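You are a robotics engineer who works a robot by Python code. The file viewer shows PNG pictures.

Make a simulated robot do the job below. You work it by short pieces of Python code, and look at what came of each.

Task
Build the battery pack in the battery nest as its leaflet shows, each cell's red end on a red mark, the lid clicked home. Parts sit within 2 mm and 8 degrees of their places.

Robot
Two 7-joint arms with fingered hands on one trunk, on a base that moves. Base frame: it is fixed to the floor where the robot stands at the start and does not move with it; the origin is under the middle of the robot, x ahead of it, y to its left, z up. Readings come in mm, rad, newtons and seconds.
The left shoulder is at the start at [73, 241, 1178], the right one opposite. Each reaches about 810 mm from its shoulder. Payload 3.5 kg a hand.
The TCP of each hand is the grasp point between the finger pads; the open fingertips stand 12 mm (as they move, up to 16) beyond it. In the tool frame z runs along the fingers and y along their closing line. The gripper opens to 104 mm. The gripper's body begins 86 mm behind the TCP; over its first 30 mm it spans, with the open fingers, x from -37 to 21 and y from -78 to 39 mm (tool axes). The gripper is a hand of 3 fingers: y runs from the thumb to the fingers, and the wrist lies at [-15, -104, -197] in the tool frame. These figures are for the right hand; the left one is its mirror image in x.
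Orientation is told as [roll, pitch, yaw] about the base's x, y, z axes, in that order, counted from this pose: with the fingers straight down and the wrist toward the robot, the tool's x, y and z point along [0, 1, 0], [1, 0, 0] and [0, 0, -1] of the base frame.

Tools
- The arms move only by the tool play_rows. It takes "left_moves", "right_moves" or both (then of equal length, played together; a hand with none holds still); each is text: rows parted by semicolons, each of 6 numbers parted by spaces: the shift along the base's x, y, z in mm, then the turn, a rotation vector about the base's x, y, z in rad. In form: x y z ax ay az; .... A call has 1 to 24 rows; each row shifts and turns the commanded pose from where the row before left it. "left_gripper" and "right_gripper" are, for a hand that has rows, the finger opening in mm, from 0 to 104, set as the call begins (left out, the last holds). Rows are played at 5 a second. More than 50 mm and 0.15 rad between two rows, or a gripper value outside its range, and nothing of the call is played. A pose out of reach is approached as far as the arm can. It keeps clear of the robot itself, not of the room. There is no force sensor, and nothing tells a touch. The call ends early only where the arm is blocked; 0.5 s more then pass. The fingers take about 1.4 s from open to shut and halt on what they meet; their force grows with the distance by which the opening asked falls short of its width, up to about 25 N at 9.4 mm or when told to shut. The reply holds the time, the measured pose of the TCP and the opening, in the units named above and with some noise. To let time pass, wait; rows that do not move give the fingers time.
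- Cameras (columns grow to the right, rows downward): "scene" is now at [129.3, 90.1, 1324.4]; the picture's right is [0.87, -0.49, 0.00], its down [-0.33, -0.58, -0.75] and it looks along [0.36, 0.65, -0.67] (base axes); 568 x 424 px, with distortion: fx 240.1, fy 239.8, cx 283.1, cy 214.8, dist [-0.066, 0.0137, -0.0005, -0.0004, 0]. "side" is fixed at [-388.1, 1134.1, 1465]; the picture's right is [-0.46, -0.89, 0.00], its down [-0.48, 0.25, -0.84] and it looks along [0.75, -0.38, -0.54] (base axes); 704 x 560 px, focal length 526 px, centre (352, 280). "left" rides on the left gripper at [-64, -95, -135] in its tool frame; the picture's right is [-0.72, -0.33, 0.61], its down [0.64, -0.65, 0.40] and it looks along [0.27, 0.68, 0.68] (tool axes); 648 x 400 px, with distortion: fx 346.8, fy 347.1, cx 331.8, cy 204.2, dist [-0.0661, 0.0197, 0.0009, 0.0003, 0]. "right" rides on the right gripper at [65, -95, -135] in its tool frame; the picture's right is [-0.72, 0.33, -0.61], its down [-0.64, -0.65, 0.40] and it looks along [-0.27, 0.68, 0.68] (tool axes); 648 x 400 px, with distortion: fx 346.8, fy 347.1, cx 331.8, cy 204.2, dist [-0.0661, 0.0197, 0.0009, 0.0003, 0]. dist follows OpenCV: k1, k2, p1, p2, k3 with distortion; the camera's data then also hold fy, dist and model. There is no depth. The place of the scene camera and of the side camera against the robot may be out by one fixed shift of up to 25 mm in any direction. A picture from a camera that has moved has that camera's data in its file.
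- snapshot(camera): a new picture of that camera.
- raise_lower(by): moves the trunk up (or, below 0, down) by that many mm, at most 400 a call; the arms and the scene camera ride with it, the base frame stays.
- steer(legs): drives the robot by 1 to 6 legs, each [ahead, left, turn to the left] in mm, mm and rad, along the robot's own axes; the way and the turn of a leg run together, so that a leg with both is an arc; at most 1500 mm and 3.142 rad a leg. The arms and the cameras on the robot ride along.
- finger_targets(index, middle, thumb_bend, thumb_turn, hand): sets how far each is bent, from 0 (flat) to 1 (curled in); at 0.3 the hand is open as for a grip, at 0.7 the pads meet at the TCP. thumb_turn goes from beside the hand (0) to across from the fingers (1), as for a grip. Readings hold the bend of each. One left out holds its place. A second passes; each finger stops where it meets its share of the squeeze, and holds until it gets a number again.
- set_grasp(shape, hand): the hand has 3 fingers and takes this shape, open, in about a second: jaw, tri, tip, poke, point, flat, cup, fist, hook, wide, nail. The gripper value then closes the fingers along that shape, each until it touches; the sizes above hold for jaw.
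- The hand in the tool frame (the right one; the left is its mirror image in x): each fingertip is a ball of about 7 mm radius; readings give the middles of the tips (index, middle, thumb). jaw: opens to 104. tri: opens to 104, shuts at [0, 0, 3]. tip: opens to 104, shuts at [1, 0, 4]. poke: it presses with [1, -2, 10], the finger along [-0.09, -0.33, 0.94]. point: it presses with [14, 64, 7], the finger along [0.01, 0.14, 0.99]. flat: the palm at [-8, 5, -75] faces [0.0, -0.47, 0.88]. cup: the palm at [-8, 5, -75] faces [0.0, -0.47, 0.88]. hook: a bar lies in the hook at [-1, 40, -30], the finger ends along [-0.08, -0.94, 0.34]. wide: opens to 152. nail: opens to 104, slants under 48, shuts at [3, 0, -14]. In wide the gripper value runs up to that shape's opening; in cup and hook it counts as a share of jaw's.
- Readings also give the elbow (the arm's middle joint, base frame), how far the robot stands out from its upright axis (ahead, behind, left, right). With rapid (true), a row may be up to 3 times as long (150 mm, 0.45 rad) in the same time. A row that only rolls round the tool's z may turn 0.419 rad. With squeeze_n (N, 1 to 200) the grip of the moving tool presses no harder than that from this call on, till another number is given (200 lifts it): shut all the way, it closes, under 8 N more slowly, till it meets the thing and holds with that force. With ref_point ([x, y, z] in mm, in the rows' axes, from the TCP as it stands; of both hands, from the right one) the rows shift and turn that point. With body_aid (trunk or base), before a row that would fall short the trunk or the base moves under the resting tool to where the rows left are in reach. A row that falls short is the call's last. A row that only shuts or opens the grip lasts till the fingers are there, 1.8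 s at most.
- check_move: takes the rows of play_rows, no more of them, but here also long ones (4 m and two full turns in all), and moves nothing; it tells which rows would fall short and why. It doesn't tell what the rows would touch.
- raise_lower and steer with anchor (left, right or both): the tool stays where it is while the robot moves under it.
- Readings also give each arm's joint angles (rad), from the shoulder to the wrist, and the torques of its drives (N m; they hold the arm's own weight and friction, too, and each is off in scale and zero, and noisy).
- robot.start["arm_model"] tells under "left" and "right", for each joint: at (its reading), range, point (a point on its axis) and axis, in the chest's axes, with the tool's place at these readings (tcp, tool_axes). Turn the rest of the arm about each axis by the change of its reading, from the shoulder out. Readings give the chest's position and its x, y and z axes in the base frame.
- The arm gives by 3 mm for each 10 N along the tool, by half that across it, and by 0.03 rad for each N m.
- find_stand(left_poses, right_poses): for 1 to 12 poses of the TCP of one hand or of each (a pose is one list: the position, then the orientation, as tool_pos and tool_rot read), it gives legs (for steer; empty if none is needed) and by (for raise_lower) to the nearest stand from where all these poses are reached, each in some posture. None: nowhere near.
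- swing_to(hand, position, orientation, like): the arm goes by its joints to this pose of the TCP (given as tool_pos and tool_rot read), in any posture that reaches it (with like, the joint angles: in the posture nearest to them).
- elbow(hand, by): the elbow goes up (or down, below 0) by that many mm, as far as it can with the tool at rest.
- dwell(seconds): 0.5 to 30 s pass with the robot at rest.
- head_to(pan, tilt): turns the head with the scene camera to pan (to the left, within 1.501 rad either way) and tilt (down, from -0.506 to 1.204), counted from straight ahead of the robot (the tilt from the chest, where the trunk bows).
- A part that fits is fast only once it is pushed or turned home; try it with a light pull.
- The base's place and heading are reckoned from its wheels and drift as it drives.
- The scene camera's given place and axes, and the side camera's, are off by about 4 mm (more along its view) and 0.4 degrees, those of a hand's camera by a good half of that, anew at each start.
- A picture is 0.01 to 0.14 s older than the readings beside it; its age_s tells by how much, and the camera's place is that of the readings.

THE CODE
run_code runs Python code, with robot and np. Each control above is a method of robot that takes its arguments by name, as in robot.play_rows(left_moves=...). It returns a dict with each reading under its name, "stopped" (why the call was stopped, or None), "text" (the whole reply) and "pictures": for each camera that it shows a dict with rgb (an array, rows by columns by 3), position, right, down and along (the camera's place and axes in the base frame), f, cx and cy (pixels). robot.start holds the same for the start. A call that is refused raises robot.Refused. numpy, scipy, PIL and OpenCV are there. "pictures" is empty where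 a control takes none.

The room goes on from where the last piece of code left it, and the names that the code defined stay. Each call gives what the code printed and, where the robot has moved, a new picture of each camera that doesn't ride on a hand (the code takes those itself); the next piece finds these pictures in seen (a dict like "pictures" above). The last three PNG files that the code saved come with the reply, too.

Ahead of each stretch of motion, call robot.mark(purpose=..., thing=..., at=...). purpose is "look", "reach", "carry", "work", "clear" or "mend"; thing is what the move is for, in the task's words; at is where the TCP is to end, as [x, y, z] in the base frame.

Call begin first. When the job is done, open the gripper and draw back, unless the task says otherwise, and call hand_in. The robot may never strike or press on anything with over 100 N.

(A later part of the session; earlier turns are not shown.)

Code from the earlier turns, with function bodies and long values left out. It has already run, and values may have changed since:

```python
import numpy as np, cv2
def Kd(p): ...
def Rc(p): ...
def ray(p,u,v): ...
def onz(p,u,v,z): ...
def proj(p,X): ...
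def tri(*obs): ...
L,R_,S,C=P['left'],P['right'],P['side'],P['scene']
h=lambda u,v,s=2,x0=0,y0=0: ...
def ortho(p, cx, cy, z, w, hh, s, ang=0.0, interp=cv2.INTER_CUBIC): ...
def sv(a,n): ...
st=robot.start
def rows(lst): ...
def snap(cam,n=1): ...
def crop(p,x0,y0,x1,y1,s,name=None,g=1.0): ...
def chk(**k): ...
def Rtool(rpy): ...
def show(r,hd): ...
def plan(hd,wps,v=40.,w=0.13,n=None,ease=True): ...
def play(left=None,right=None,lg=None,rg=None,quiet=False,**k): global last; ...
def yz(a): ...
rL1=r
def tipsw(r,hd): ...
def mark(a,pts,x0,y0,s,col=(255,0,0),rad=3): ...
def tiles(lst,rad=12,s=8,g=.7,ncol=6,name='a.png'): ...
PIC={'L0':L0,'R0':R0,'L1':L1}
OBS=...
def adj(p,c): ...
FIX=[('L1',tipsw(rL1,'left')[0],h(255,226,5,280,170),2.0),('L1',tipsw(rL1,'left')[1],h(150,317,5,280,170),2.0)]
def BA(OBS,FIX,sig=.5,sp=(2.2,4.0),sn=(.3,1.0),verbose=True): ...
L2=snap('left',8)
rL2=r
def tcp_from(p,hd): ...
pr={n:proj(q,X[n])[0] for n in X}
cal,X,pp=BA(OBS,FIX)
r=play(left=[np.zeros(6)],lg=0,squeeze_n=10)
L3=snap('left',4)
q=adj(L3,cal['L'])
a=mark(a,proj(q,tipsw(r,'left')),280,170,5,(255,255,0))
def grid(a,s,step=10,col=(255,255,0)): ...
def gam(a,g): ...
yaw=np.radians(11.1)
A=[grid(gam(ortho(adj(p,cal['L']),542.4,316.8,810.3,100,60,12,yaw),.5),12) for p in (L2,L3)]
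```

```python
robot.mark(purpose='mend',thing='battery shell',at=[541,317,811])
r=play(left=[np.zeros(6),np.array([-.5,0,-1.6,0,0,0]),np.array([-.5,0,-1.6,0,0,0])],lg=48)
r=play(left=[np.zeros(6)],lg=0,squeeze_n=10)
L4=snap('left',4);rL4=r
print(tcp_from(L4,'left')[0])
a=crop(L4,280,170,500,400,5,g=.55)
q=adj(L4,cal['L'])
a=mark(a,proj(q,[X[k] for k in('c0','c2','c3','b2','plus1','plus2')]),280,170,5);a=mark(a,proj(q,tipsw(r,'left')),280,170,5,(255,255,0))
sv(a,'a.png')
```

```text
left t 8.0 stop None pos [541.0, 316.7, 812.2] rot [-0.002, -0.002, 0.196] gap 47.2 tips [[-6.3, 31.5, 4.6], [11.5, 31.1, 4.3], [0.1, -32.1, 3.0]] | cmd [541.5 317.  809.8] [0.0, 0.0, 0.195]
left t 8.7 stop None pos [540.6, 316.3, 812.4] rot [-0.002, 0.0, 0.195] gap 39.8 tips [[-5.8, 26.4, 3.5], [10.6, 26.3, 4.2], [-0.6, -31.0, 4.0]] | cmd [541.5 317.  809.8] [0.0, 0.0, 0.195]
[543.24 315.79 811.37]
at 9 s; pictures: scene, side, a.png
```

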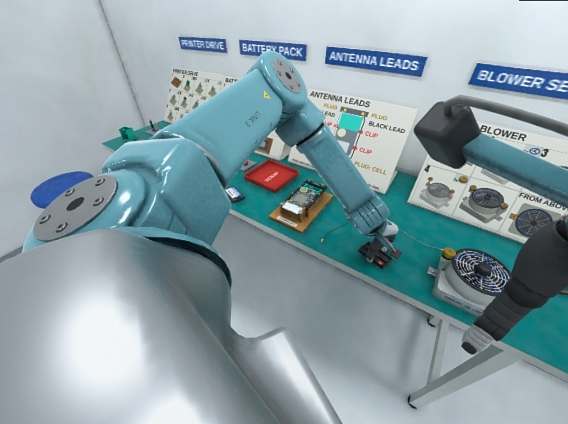

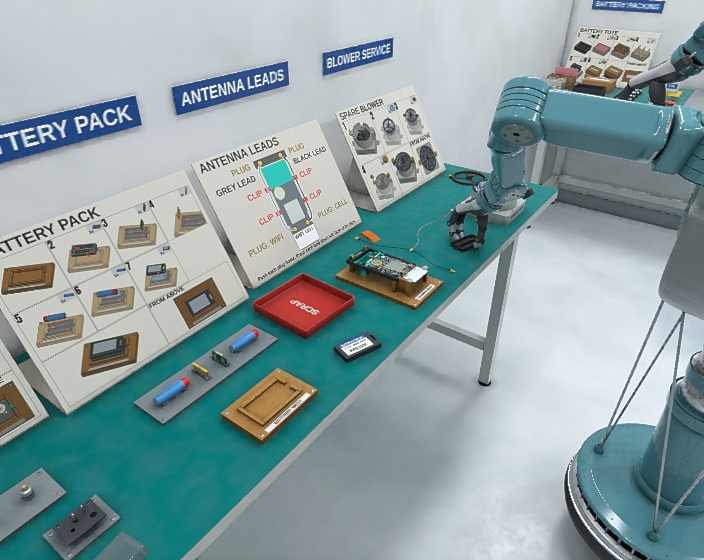

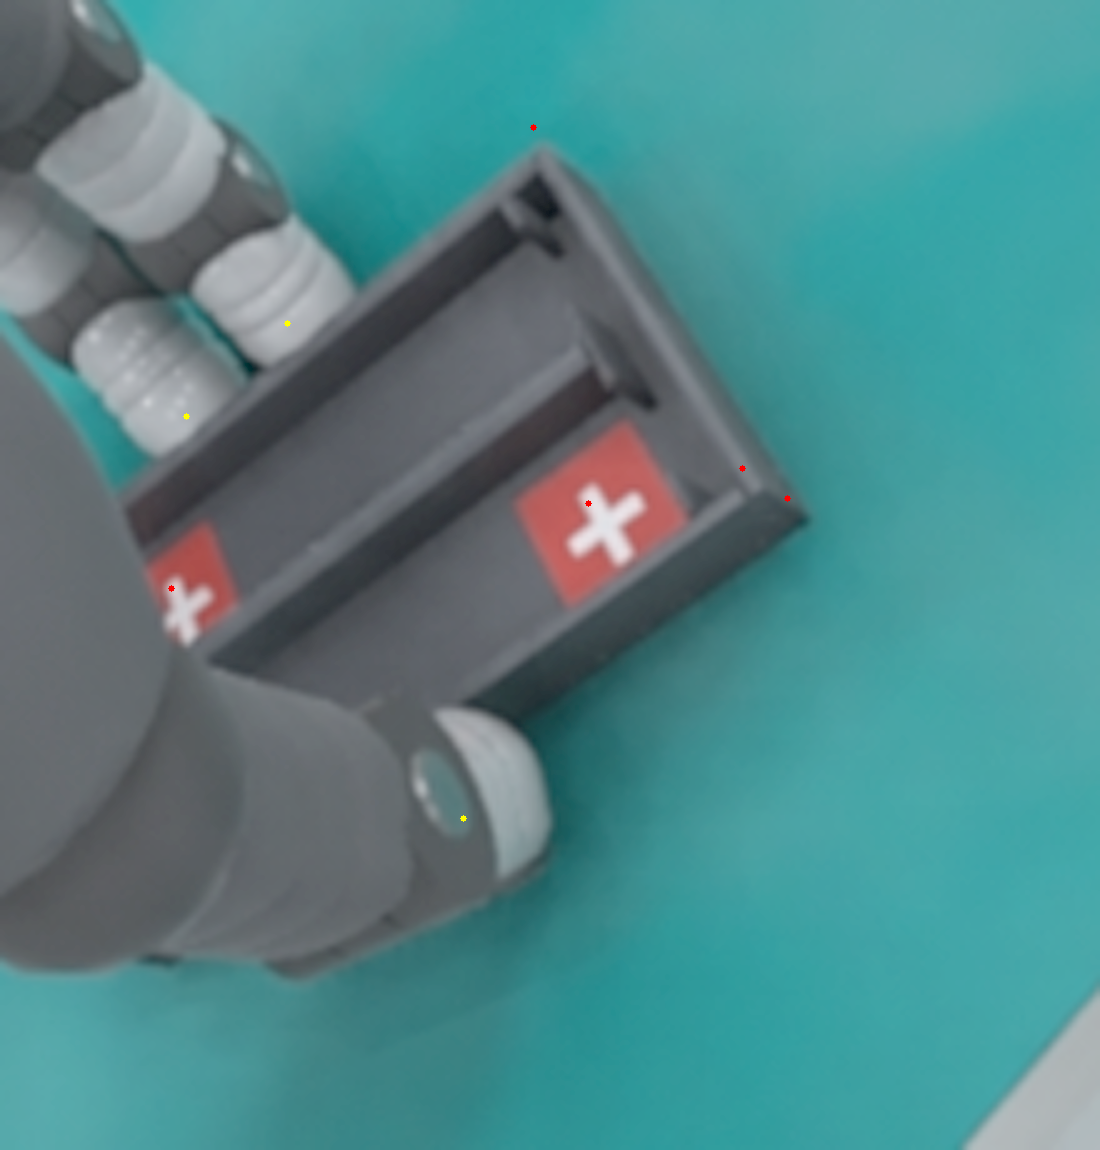

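```python
for z in (450,600): print('stool',onz(C,62,188,z))
lr=plan('left',[((541,317,850),yz(0)),((500,280,925),yz(-12)),((423,177,950),yz(-19.2))],v=35)
rr=plan('right',[((400,-40,1100),yz(5)),((373,-153,990),yz(15))],n=len(lr))
print(len(lr),chk(left_moves=rows(lr),right_moves=rows(rr)))
```

```text
stool [-540.29 1887.54  450.  ]
stool [-425.43 1579.2   600.  ]
10 right hand would fall short: row 8, 9, 10 (row 8: joint 4 at its end ; short by 22.0 mm and 0.035 rad; the last pose is in reach with the trunk moved by 100.0 mm)
at 9 s; pictures: scene, side
```

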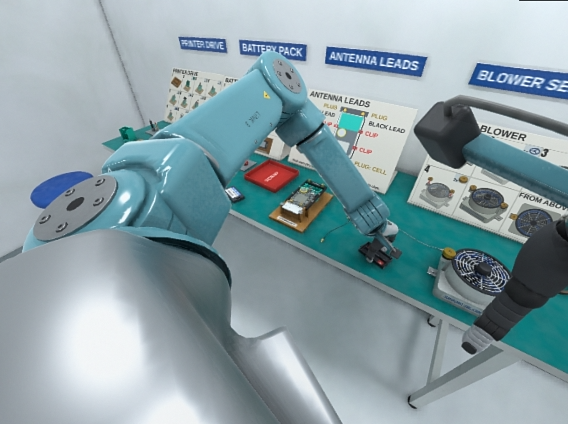

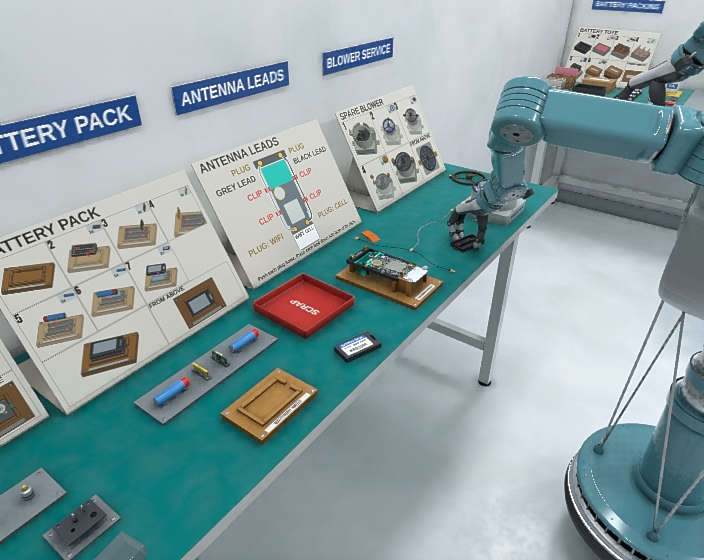

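```python
rr=plan('right',[((410,-40,1100),yz(5)),((413,-143,980),yz(15))],n=len(lr))
c=chk(left_moves=rows(lr),right_moves=rows(rr));print(c)
if c.startswith('every'):
    robot.mark(purpose='carry',thing='battery shell',at=[423,177,950])
    r=play(left=lr,right=rr)
    L5=snap('left',4);rL5=r
    print(tcp_from(L5,'left')[0])
    sv(np.hstack([crop(L4,280,170,480,380,3,g=.55),crop(L5,280,170,480,380,3,g=.55)]),'a.png')
```

```text
every row is in reach
left t 11.2 stop None pos [422.4, 177.0, 951.0] rot [0.004, -0.002, -0.348] gap 38.9 tips [[-5.7, 26.7, 4.1], [10.6, 26.3, 4.2], [-0.4, -28.2, 2.9]] | cmd [423. 177. 950.] [0.0, 0.0, -0.349]
right t 11.2 stop None pos [411.6, -142.7, 980.0] rot [0.004, 0.0, 0.352] gap 103.7 tips [[6.3, 58.2, 3.5], [-9.8, 58.0, 4.4], [-0.3, -59.2, 1.5]] | cmd [ 413. -143.  980.] [0.0, 0.0, 0.349]
[422.45 175.39 950.26]
at 11 s; pictures: scene, side, a.png
```

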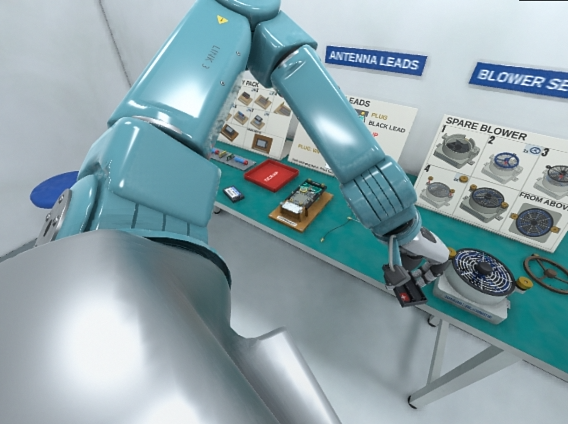

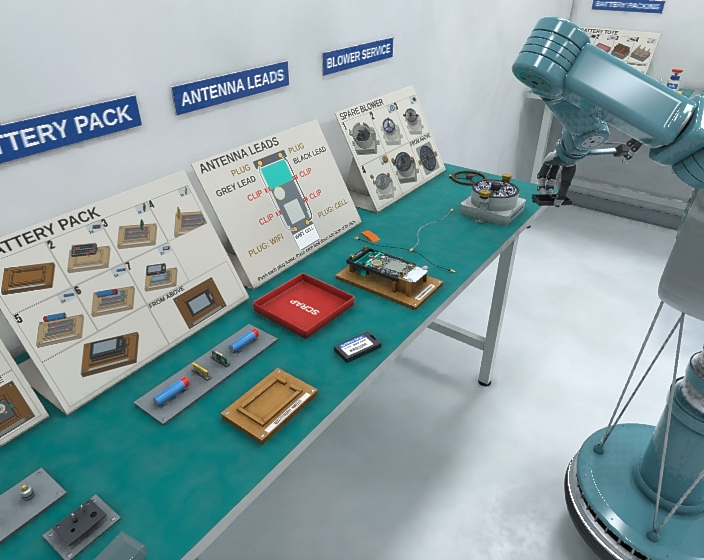

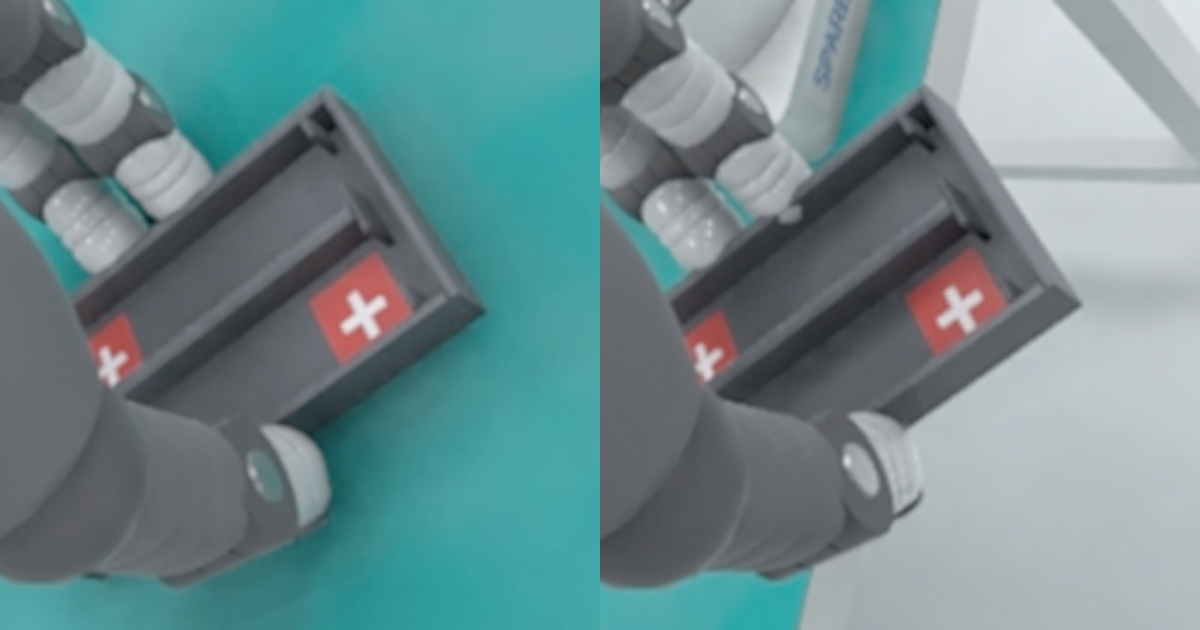

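```python
th=np.radians(27.2);D=np.array([-90-2.9,735+3.3])
M=np.array([[np.sin(th),-(1-np.cos(th))],[1-np.cos(th),np.sin(th)]])/th
leg=np.linalg.solve(M,D);print(leg)
robot.mark(purpose='carry',thing='battery shell',at=[202,1087,950])
r=robot.steer(legs=[[float(leg[0]),float(leg[1]),float(th)]]);print(r['text'])
r=robot.head_to(pan=0.1,tilt=0.85);last=r
print(r['text'])
L6=snap('left',6);R6=snap('right',6);r6=r
crop(L6,0,0,648,400,2,'a.png');crop(R6,0,0,648,400,2,'b.png');
```

```text
[ 84.1  746.43]
time: 15.5
left_tool_pos: [201.1, 1078.5, 952.3]
left_tool_rot: [0.005, -0.001, 0.125]
left_finger_gap: 38.7
left_shape: jaw
left_bend: [0.55, 0.55, 0.55, 1.0]
left_fingertips: [[-5.7, 26.7, 4.1], [10.6, 26.3, 4.2], [0.9, -29.4, 2.6]]
left_joint angles: [-0.696, 2.349, 0.604, 2.424, 0.796, -0.771, 1.581]
left_joint torques: [10.59, 4.56, 4.73, -1.14, -0.38, 0.12, -0.02]
left_elbow: [-69.5, 1240.2, 1307.2]
right_tool_pos: [337.9, 787.5, 980.8]
right_tool_rot: [0.004, 0.001, 0.823]
right_finger_gap: 103.7
right_shape: jaw
right_bend: [0.3, 0.3, 0.3, 0.97]
right_fingertips: [[6.3, 58.2, 3.5], [-9.8, 58.0, 4.4], [-0.3, -59.2, 1.5]]
right_joint angles: [1.871, 0.942, -1.737, 2.452, 0.977, -1.239, 1.286]
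right_joint torques: [9.33, -0.42, 5.34, 0.89, -0.39, 0.18, 0.12]
right_elbow: [361.9, 433.6, 1203.1]
trunk travel left (down, up): [-275.0, 479.0]
robot x, y, heading: [-94.2, 730.0, 0.472]
stands out: [490.0, 240.0, 518.0, 533.0]
chest position: [-47.3, 751.9, 1180.6]
chest axes: [[0.8804, 0.4505, -0.148], [-0.4556, 0.8902, -0.0002], [0.1317, 0.0676, 0.989]]
head pan, tilt: [1.061, 0.73]
time: 17.1
left_tool_pos: [201.2, 1078.7, 952.3]
left_tool_rot: [0.005, -0.001, 0.125]
left_finger_gap: 38.6
left_shape: jaw
left_bend: [0.55, 0.55, 0.55, 1.0]
left_fingertips: [[-5.7, 26.7, 4.1], [10.6, 26.3, 4.2], [0.9, -29.4, 2.6]]
left_joint angles: [-0.696, 2.349, 0.604, 2.424, 0.796, -0.771, 1.581]
left_joint torques: [10.54, 4.36, 4.84, -1.1, -0.33, 0.15, -0.04]
left_elbow: [-69.5, 1240.2, 1307.2]
right_tool_pos: [338.0, 787.7, 980.7]
right_tool_rot: [0.004, 0.001, 0.823]
right_finger_gap: 103.7
right_shape: jaw
right_bend: [0.3, 0.3, 0.3, 0.97]
right_fingertips: [[6.3, 58.2, 3.5], [-9.8, 58.0, 4.4], [-0.3, -59.2, 1.5]]
right_joint angles: [1.871, 0.942, -1.737, 2.452, 0.977, -1.239, 1.286]
right_joint torques: [9.41, -1.06, 5.35, 1.13, -0.38, 0.17, 0.1]
right_elbow: [360.9, 434.4, 1205.2]
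trunk travel left (down, up): [-275.0, 479.0]
robot x, y, heading: [-94.3, 730.3, 0.472]
stands out: [490.0, 240.0, 518.0, 533.0]
chest position: [-47.1, 752.1, 1180.5]
chest axes: [[0.8804, 0.4506, -0.1481], [-0.4556, 0.8902, 0.0], [0.1319, 0.0675, 0.989]]
head pan, tilt: [0.099, 0.85]
at 17 s; pictures: scene, side, a.png, b.png
```

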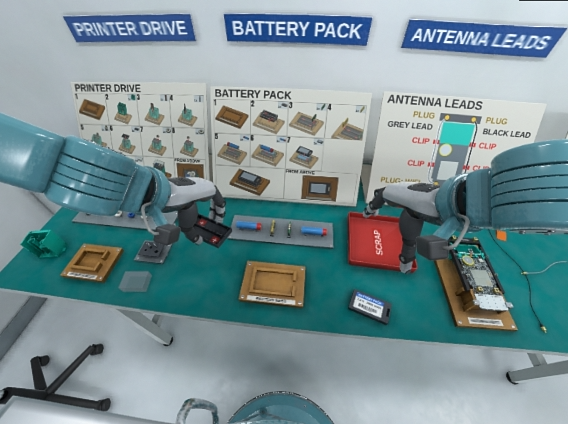

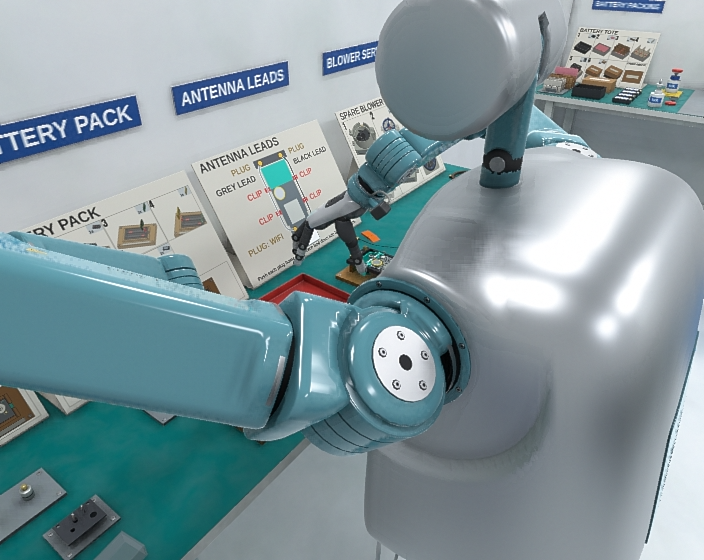

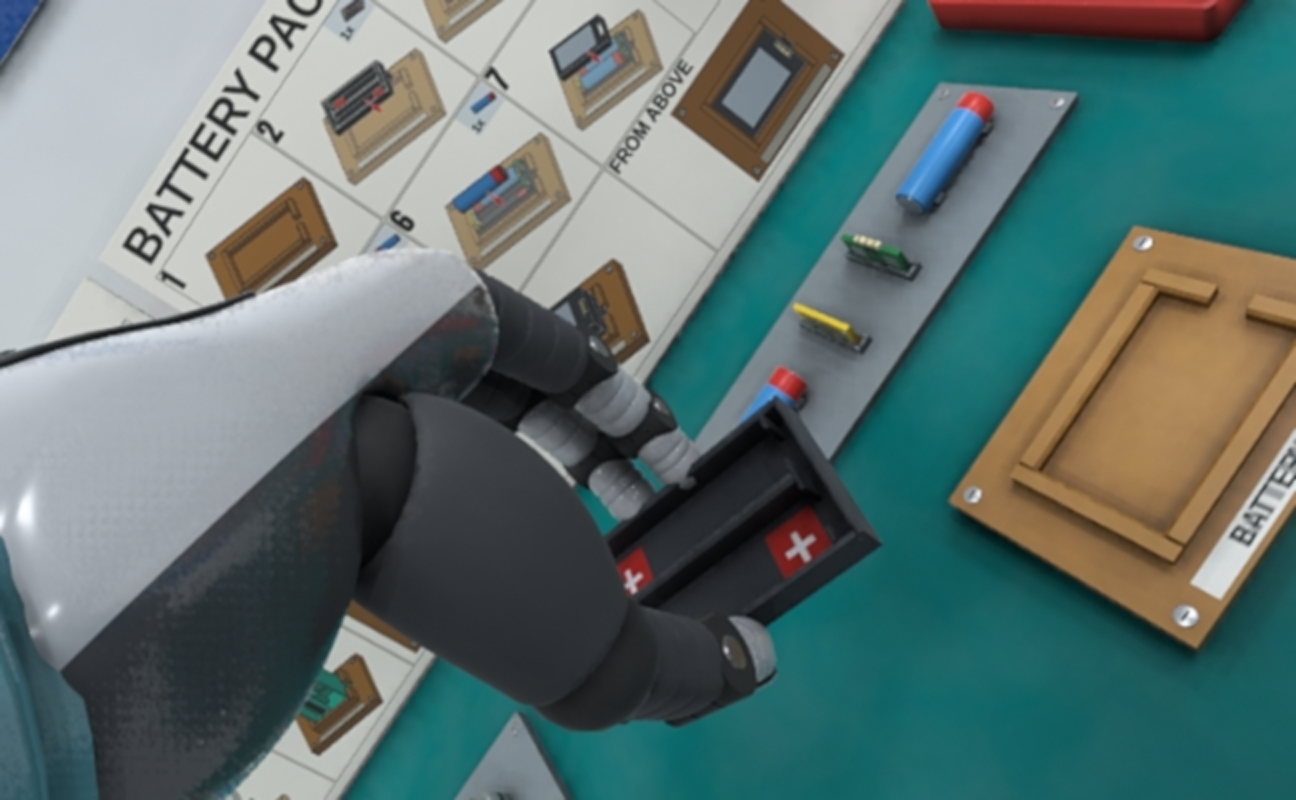

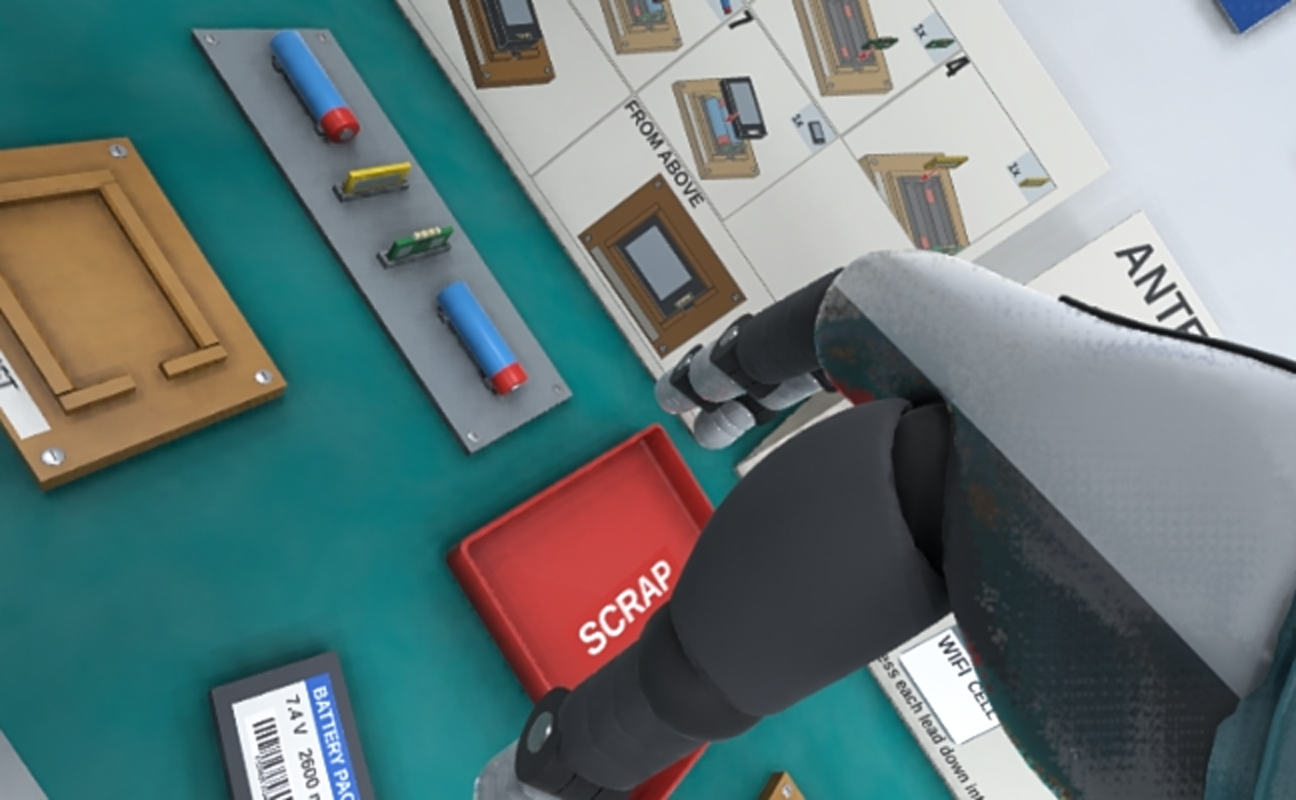

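```python
L6=snap('left',16);R6=snap('right',16);C6=snap('scene',8)
sv(np.hstack([crop(L6,385,105,470,185,8,g=.7),crop(R6,155,65,240,145,8,g=.7)]),'a.png')
a=crop(R6,330,0,540,140,6,g=1);sv(np.rot90(a,1).copy(),'b.png')
crop(L6,140,0,430,140,5,'c.png');
```

```text
at 17 s; pictures: a.png, b.png, c.png
```

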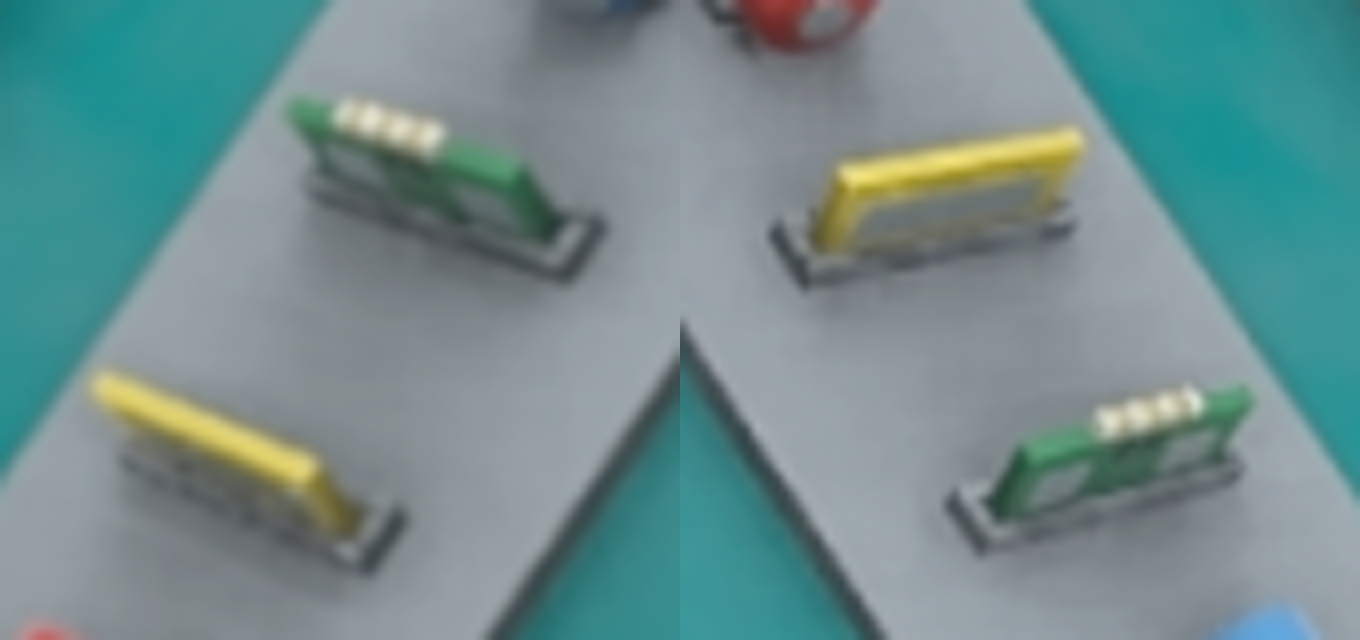

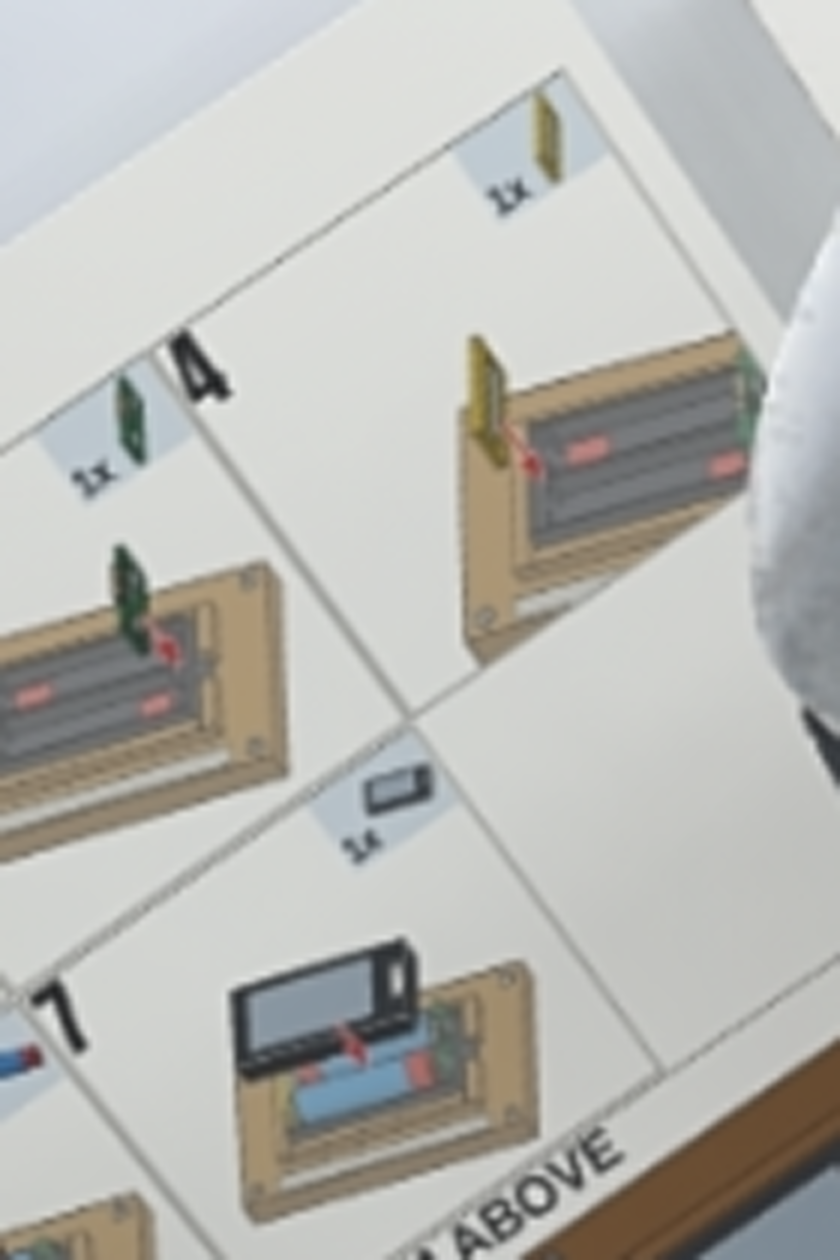

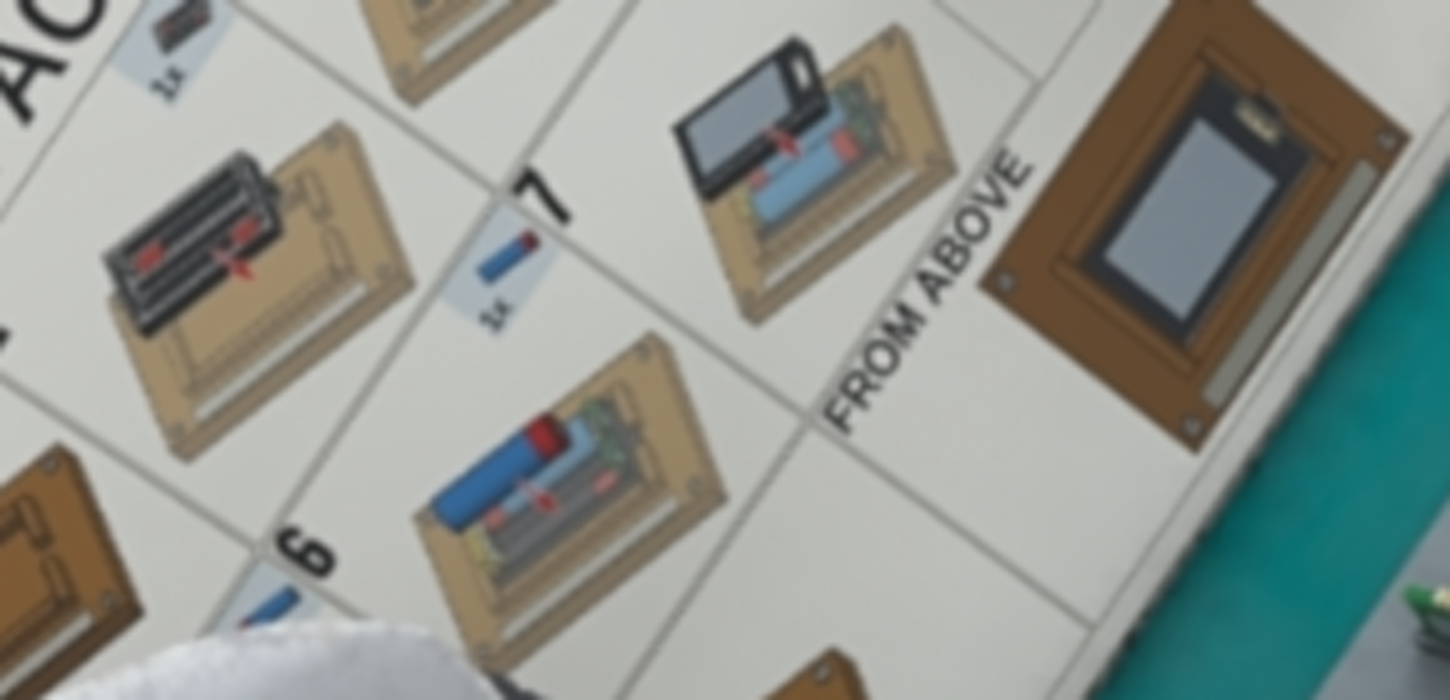

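```python
PIC['L6']=L6;PIC['R6']=R6
O2={
'nFL':{'L6':h(973,494),'R6':h(118,151)},
'nFR':{'L6':h(1142,243),'R6':h(263,377)},
'tFR':{'L6':h(944,93),'R6':h(558,389)},
'tNR':{'L6':h(1059,102),'R6':h(473,437)},
'tcFR':{'L6':h(936,83),'R6':h(571,397)},
'tcNR':{'L6':h(1078,92),'R6':h(469,451)},
'ncFL':{'L6':h(951,497),'R6':h(128,138)},
'ncFR':{'L6':h(1135,227),'R6':h(287,384)},
'rFL':{'L6':h(1013,474),'R6':h(109,170)},
'rFR':{'L6':h(1150,268),'R6':h(226,352)},
'rG':{'L6':h(1217,285),'R6':h(163,364)},
'lf1':{'L6':h(603,166),'R6':h(631,95)},
'lf2':{'L6':h(717,248),'R6':h(533,177)},
'lf3':{'L6':h(694,32),'R6':h(723,218)},
'lf4':{'L6':h(682,112),'R6':h(657,183)},
'lf5':{'L6':h(835,56),'R6':h(660,347)},
'lf6':{'L6':h(756,170),'R6':h(587,238)},
'scr':{'L6':h(931,0),'R6':h(657,425)},
}
del O2['scr']
tiles([(PIC[k],*uv,n+' '+k) for n,o in O2.items() for k,uv in o.items()],ncol=8,rad=10)
```

```text
at 17 s; pictures: a.png
```

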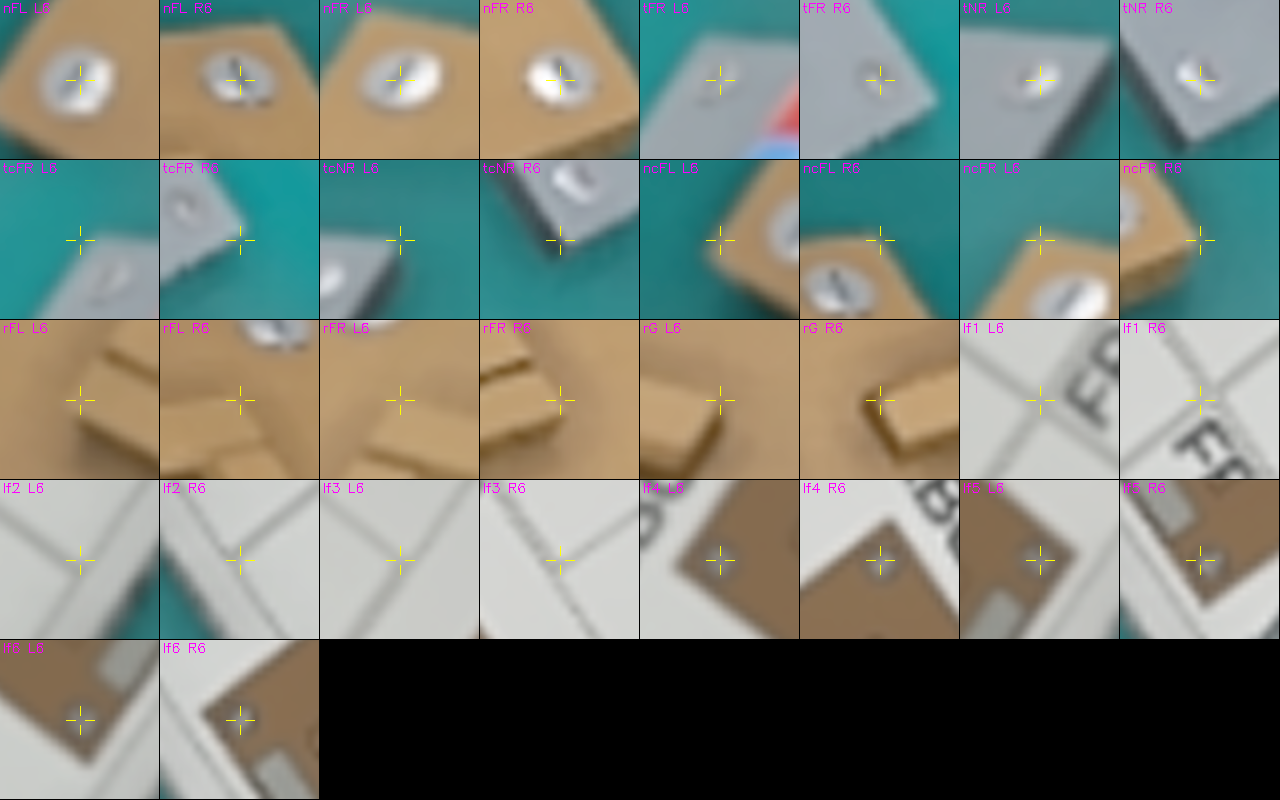

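```python
def nudge(O,n,k,dx,dy,s=8): O[n][k]=(O[n][k][0]+dx/s,O[n][k][1]+dy/s)
nudge(O2,'nFL','L6',-3,1);nudge(O2,'nFL','R6',-1,-3);nudge(O2,'nFR','L6',1,-1);nudge(O2,'nFR','R6',2,-2)
nudge(O2,'tcFR','L6',14,-6);nudge(O2,'tcFR','R6',4,-13);nudge(O2,'lf1','L6',0,4);nudge(O2,'lf2','R6',-4,-4);nudge(O2,'lf3','R6',-4,2)
nudge(O2,'tFR','L6',-2,4);nudge(O2,'tNR','L6',-5,2);nudge(O2,'tNR','R6',0,-2);nudge(O2,'tFR','R6',0,2);nudge(O2,'ncFL','L6',-2,-3);nudge(O2,'ncFL','R6',2,-9)
nudge(O2,'ncFR','L6',-5,-11);nudge(O2,'ncFR','R6',-2,0)
for n in('rFL','rFR','rG','tcNR'): del O2[n]
OBS.update(O2)
cal,X,pp=BA(OBS,FIX)
d=X['nFL']-X['nFR'];print(np.linalg.norm(d),np.degrees(np.arctan2(d[1],d[0]))-90)
```

```text
cost 17.143519795792844 L [ 1.11  0.39  1.34  4.54 -4.14  0.6 ] [0.96 0.94 1.58 2.58 2.46 2.69] R [ 1.63  0.82  1.39  0.93  5.03 -2.56] [1.73 1.68 1.73 2.95 3.2  2.83]
plus1 [549.69 343.29 801.58] [1.25 1.09 1.67]
plus2 [535.63 292.29 801.71] [1.25 1.   1.83]
c0 [557.32 360.1  812.06] [1.3 1.1 1.7]
c2 [527.14 274.1  811.2 ] [1.24 0.97 1.86]
c3 [572.46 281.74 809.38] [1.43 0.99 1.95]
b2 [527.56 274.26 800.9 ] [1.24 0.98 1.9 ]
screw [631.59 201.87 807.04] [2.03 0.99 2.31]
plug2 [723.11 229.24 804.86] [3.05 1.09 2.72]
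leafB [814.46 433.67 801.95] [2.5  1.53 1.98]
leafA [ 909.64  571.61 1064.06] [2.61 1.83 1.77]
nscrew [593.2  585.4  809.39] [1.55 1.53 1.74]
nut4a [870.97 419.36 888.92] [2.59 1.47 1.72]
nut4b [894.35 348.14 874.35] [3.5  1.4  2.02]
nFL [ 239.91 1024.66  810.97] [0.95 1.09 1.87]
nFR [294.91 915.09 811.03] [1.11 1.15 1.97]
tFR [453.48 919.73 804.18] [1.98 1.21 2.34]
tNR [393.44 889.27 804.92] [1.6  1.22 2.24]
tcFR [461.69 916.62 806.07] [2.05 1.23 2.35]
ncFL [ 243.28 1032.26  812.87] [0.97 1.11 1.88]
ncFR [304.22 911.93 811.33] [1.15 1.16 1.99]
lf1 [ 500.92 1094.71  886.17] [2.43 1.61 1.95]
lf2 [ 462.95 1073.73  813.44] [2.08 1.48 2.26]
lf3 [ 547.1  1006.37  887.94] [2.72 1.36 2.02]
lf4 [ 517.75 1040.36  869.46] [2.48 1.41 2.05]
lf5 [530.82 947.76 819.39] [2.6  1.29 2.41]
lf6 [ 493.14 1027.24  818.05] [2.27 1.36 2.29]
[]
{'L0': [-0.1, -0.0, 0.0, -0.1, -0.3, -0.5], 'L1': [0.2, -0.0, 0.1, 0.2, 0.3, 0.3], 'L2': [-0.0, 0.1, -0.1, -0.1, -0.0, 0.1], 'L6': [-0.1, -0.0, 0.0, 0.3, -0.2, 0.1], 'R0': [0.1, -0.0, 0.0, 0.1, 0.7, 0.2], 'R6': [-0.1, 0.1, -0.0, -0.1, -0.4, -0.4]}
122.59917049771842 26.65578933245729
at 17 s; pictures: none, as the robot has not moved
```

```python
ya=np.radians(26.7);aa=np.array([np.cos(ya),np.sin(ya),0]);ll=np.array([-np.sin(ya),np.cos(ya),0])
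nc=(X['nFL']+X['nFR'])/2-aa*40
print(nc)
A=[grid(gam(ortho(pp[k],nc[0],nc[1],814.5,140,70,10,ya),1.0),10) for k in ('L6','R6')]
sv(np.vstack(A),'a.png')
```

```text
[231.68 951.9  811.  ]
at 17 s; pictures: a.png
```

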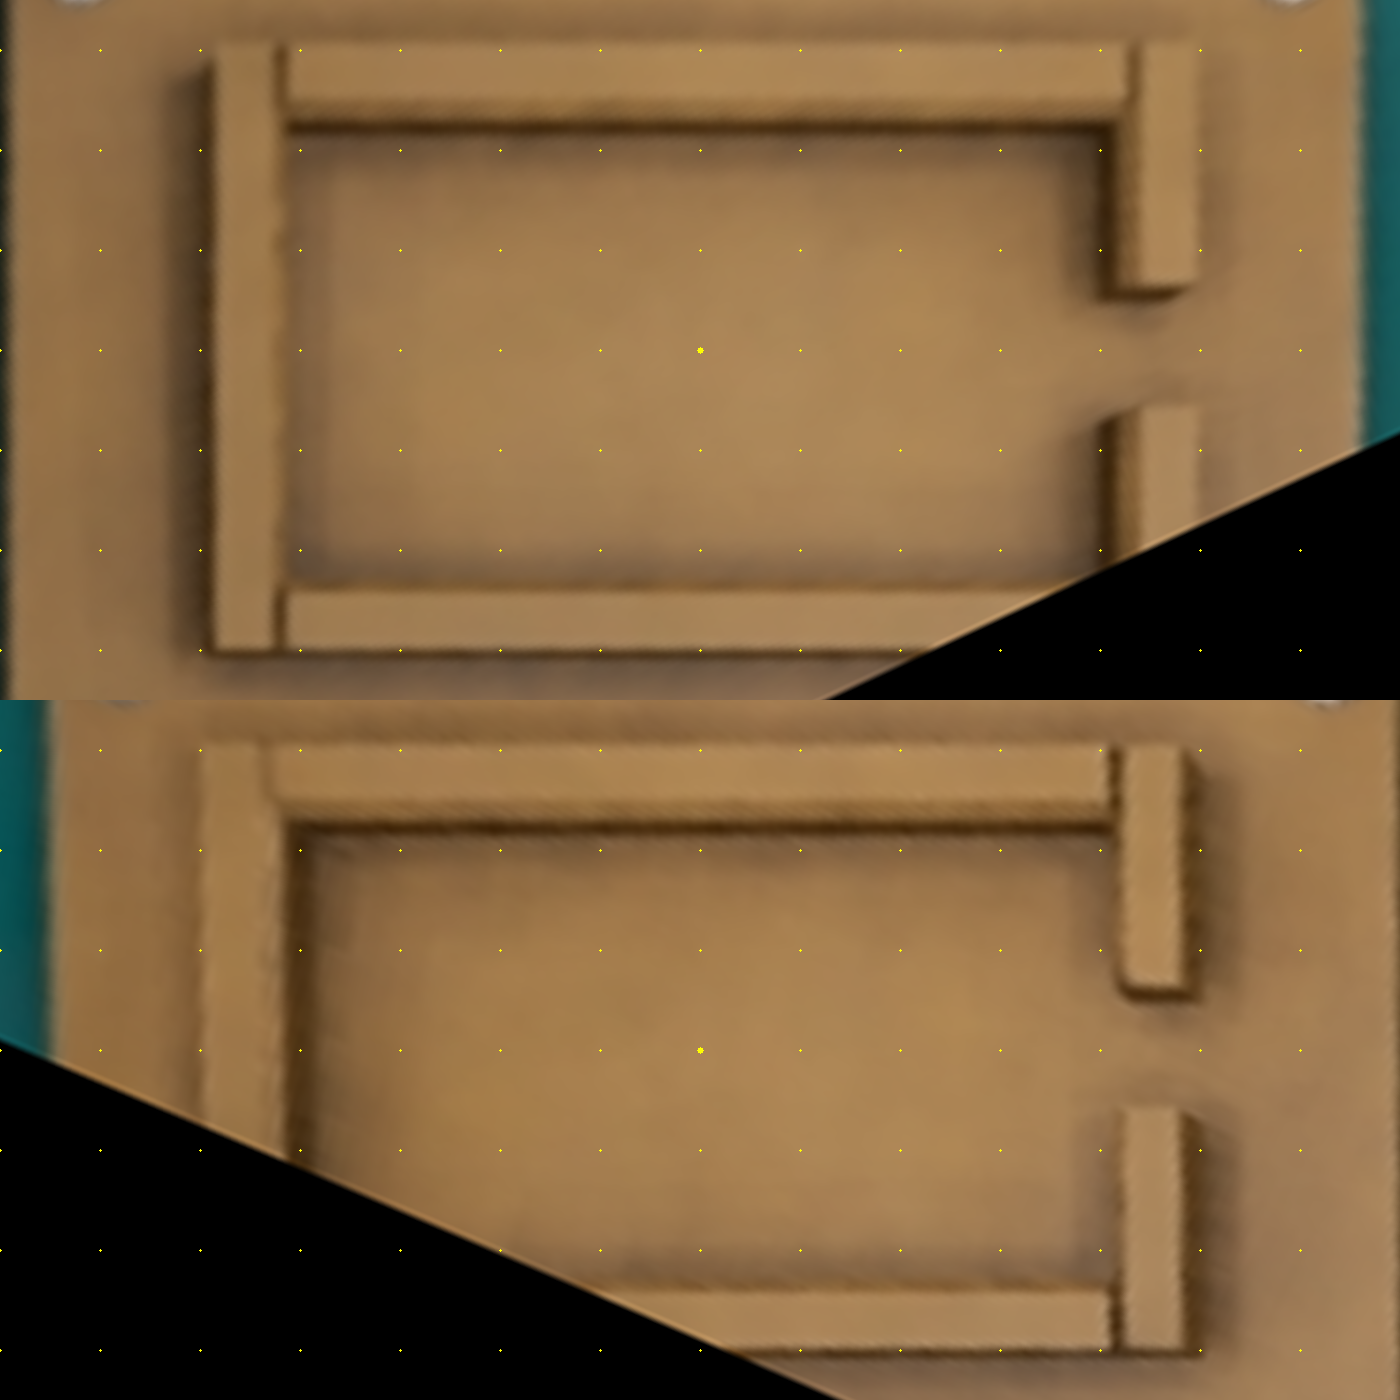

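```python
A=[grid(gam(ortho(pp[k],542.4,317.3,810.5,100,60,12,np.radians(10.3)),.5),12) for k in ('L1','R0')]
sv(np.vstack(A),'a.png')
```

```text
at 17 s; pictures: a.png
```

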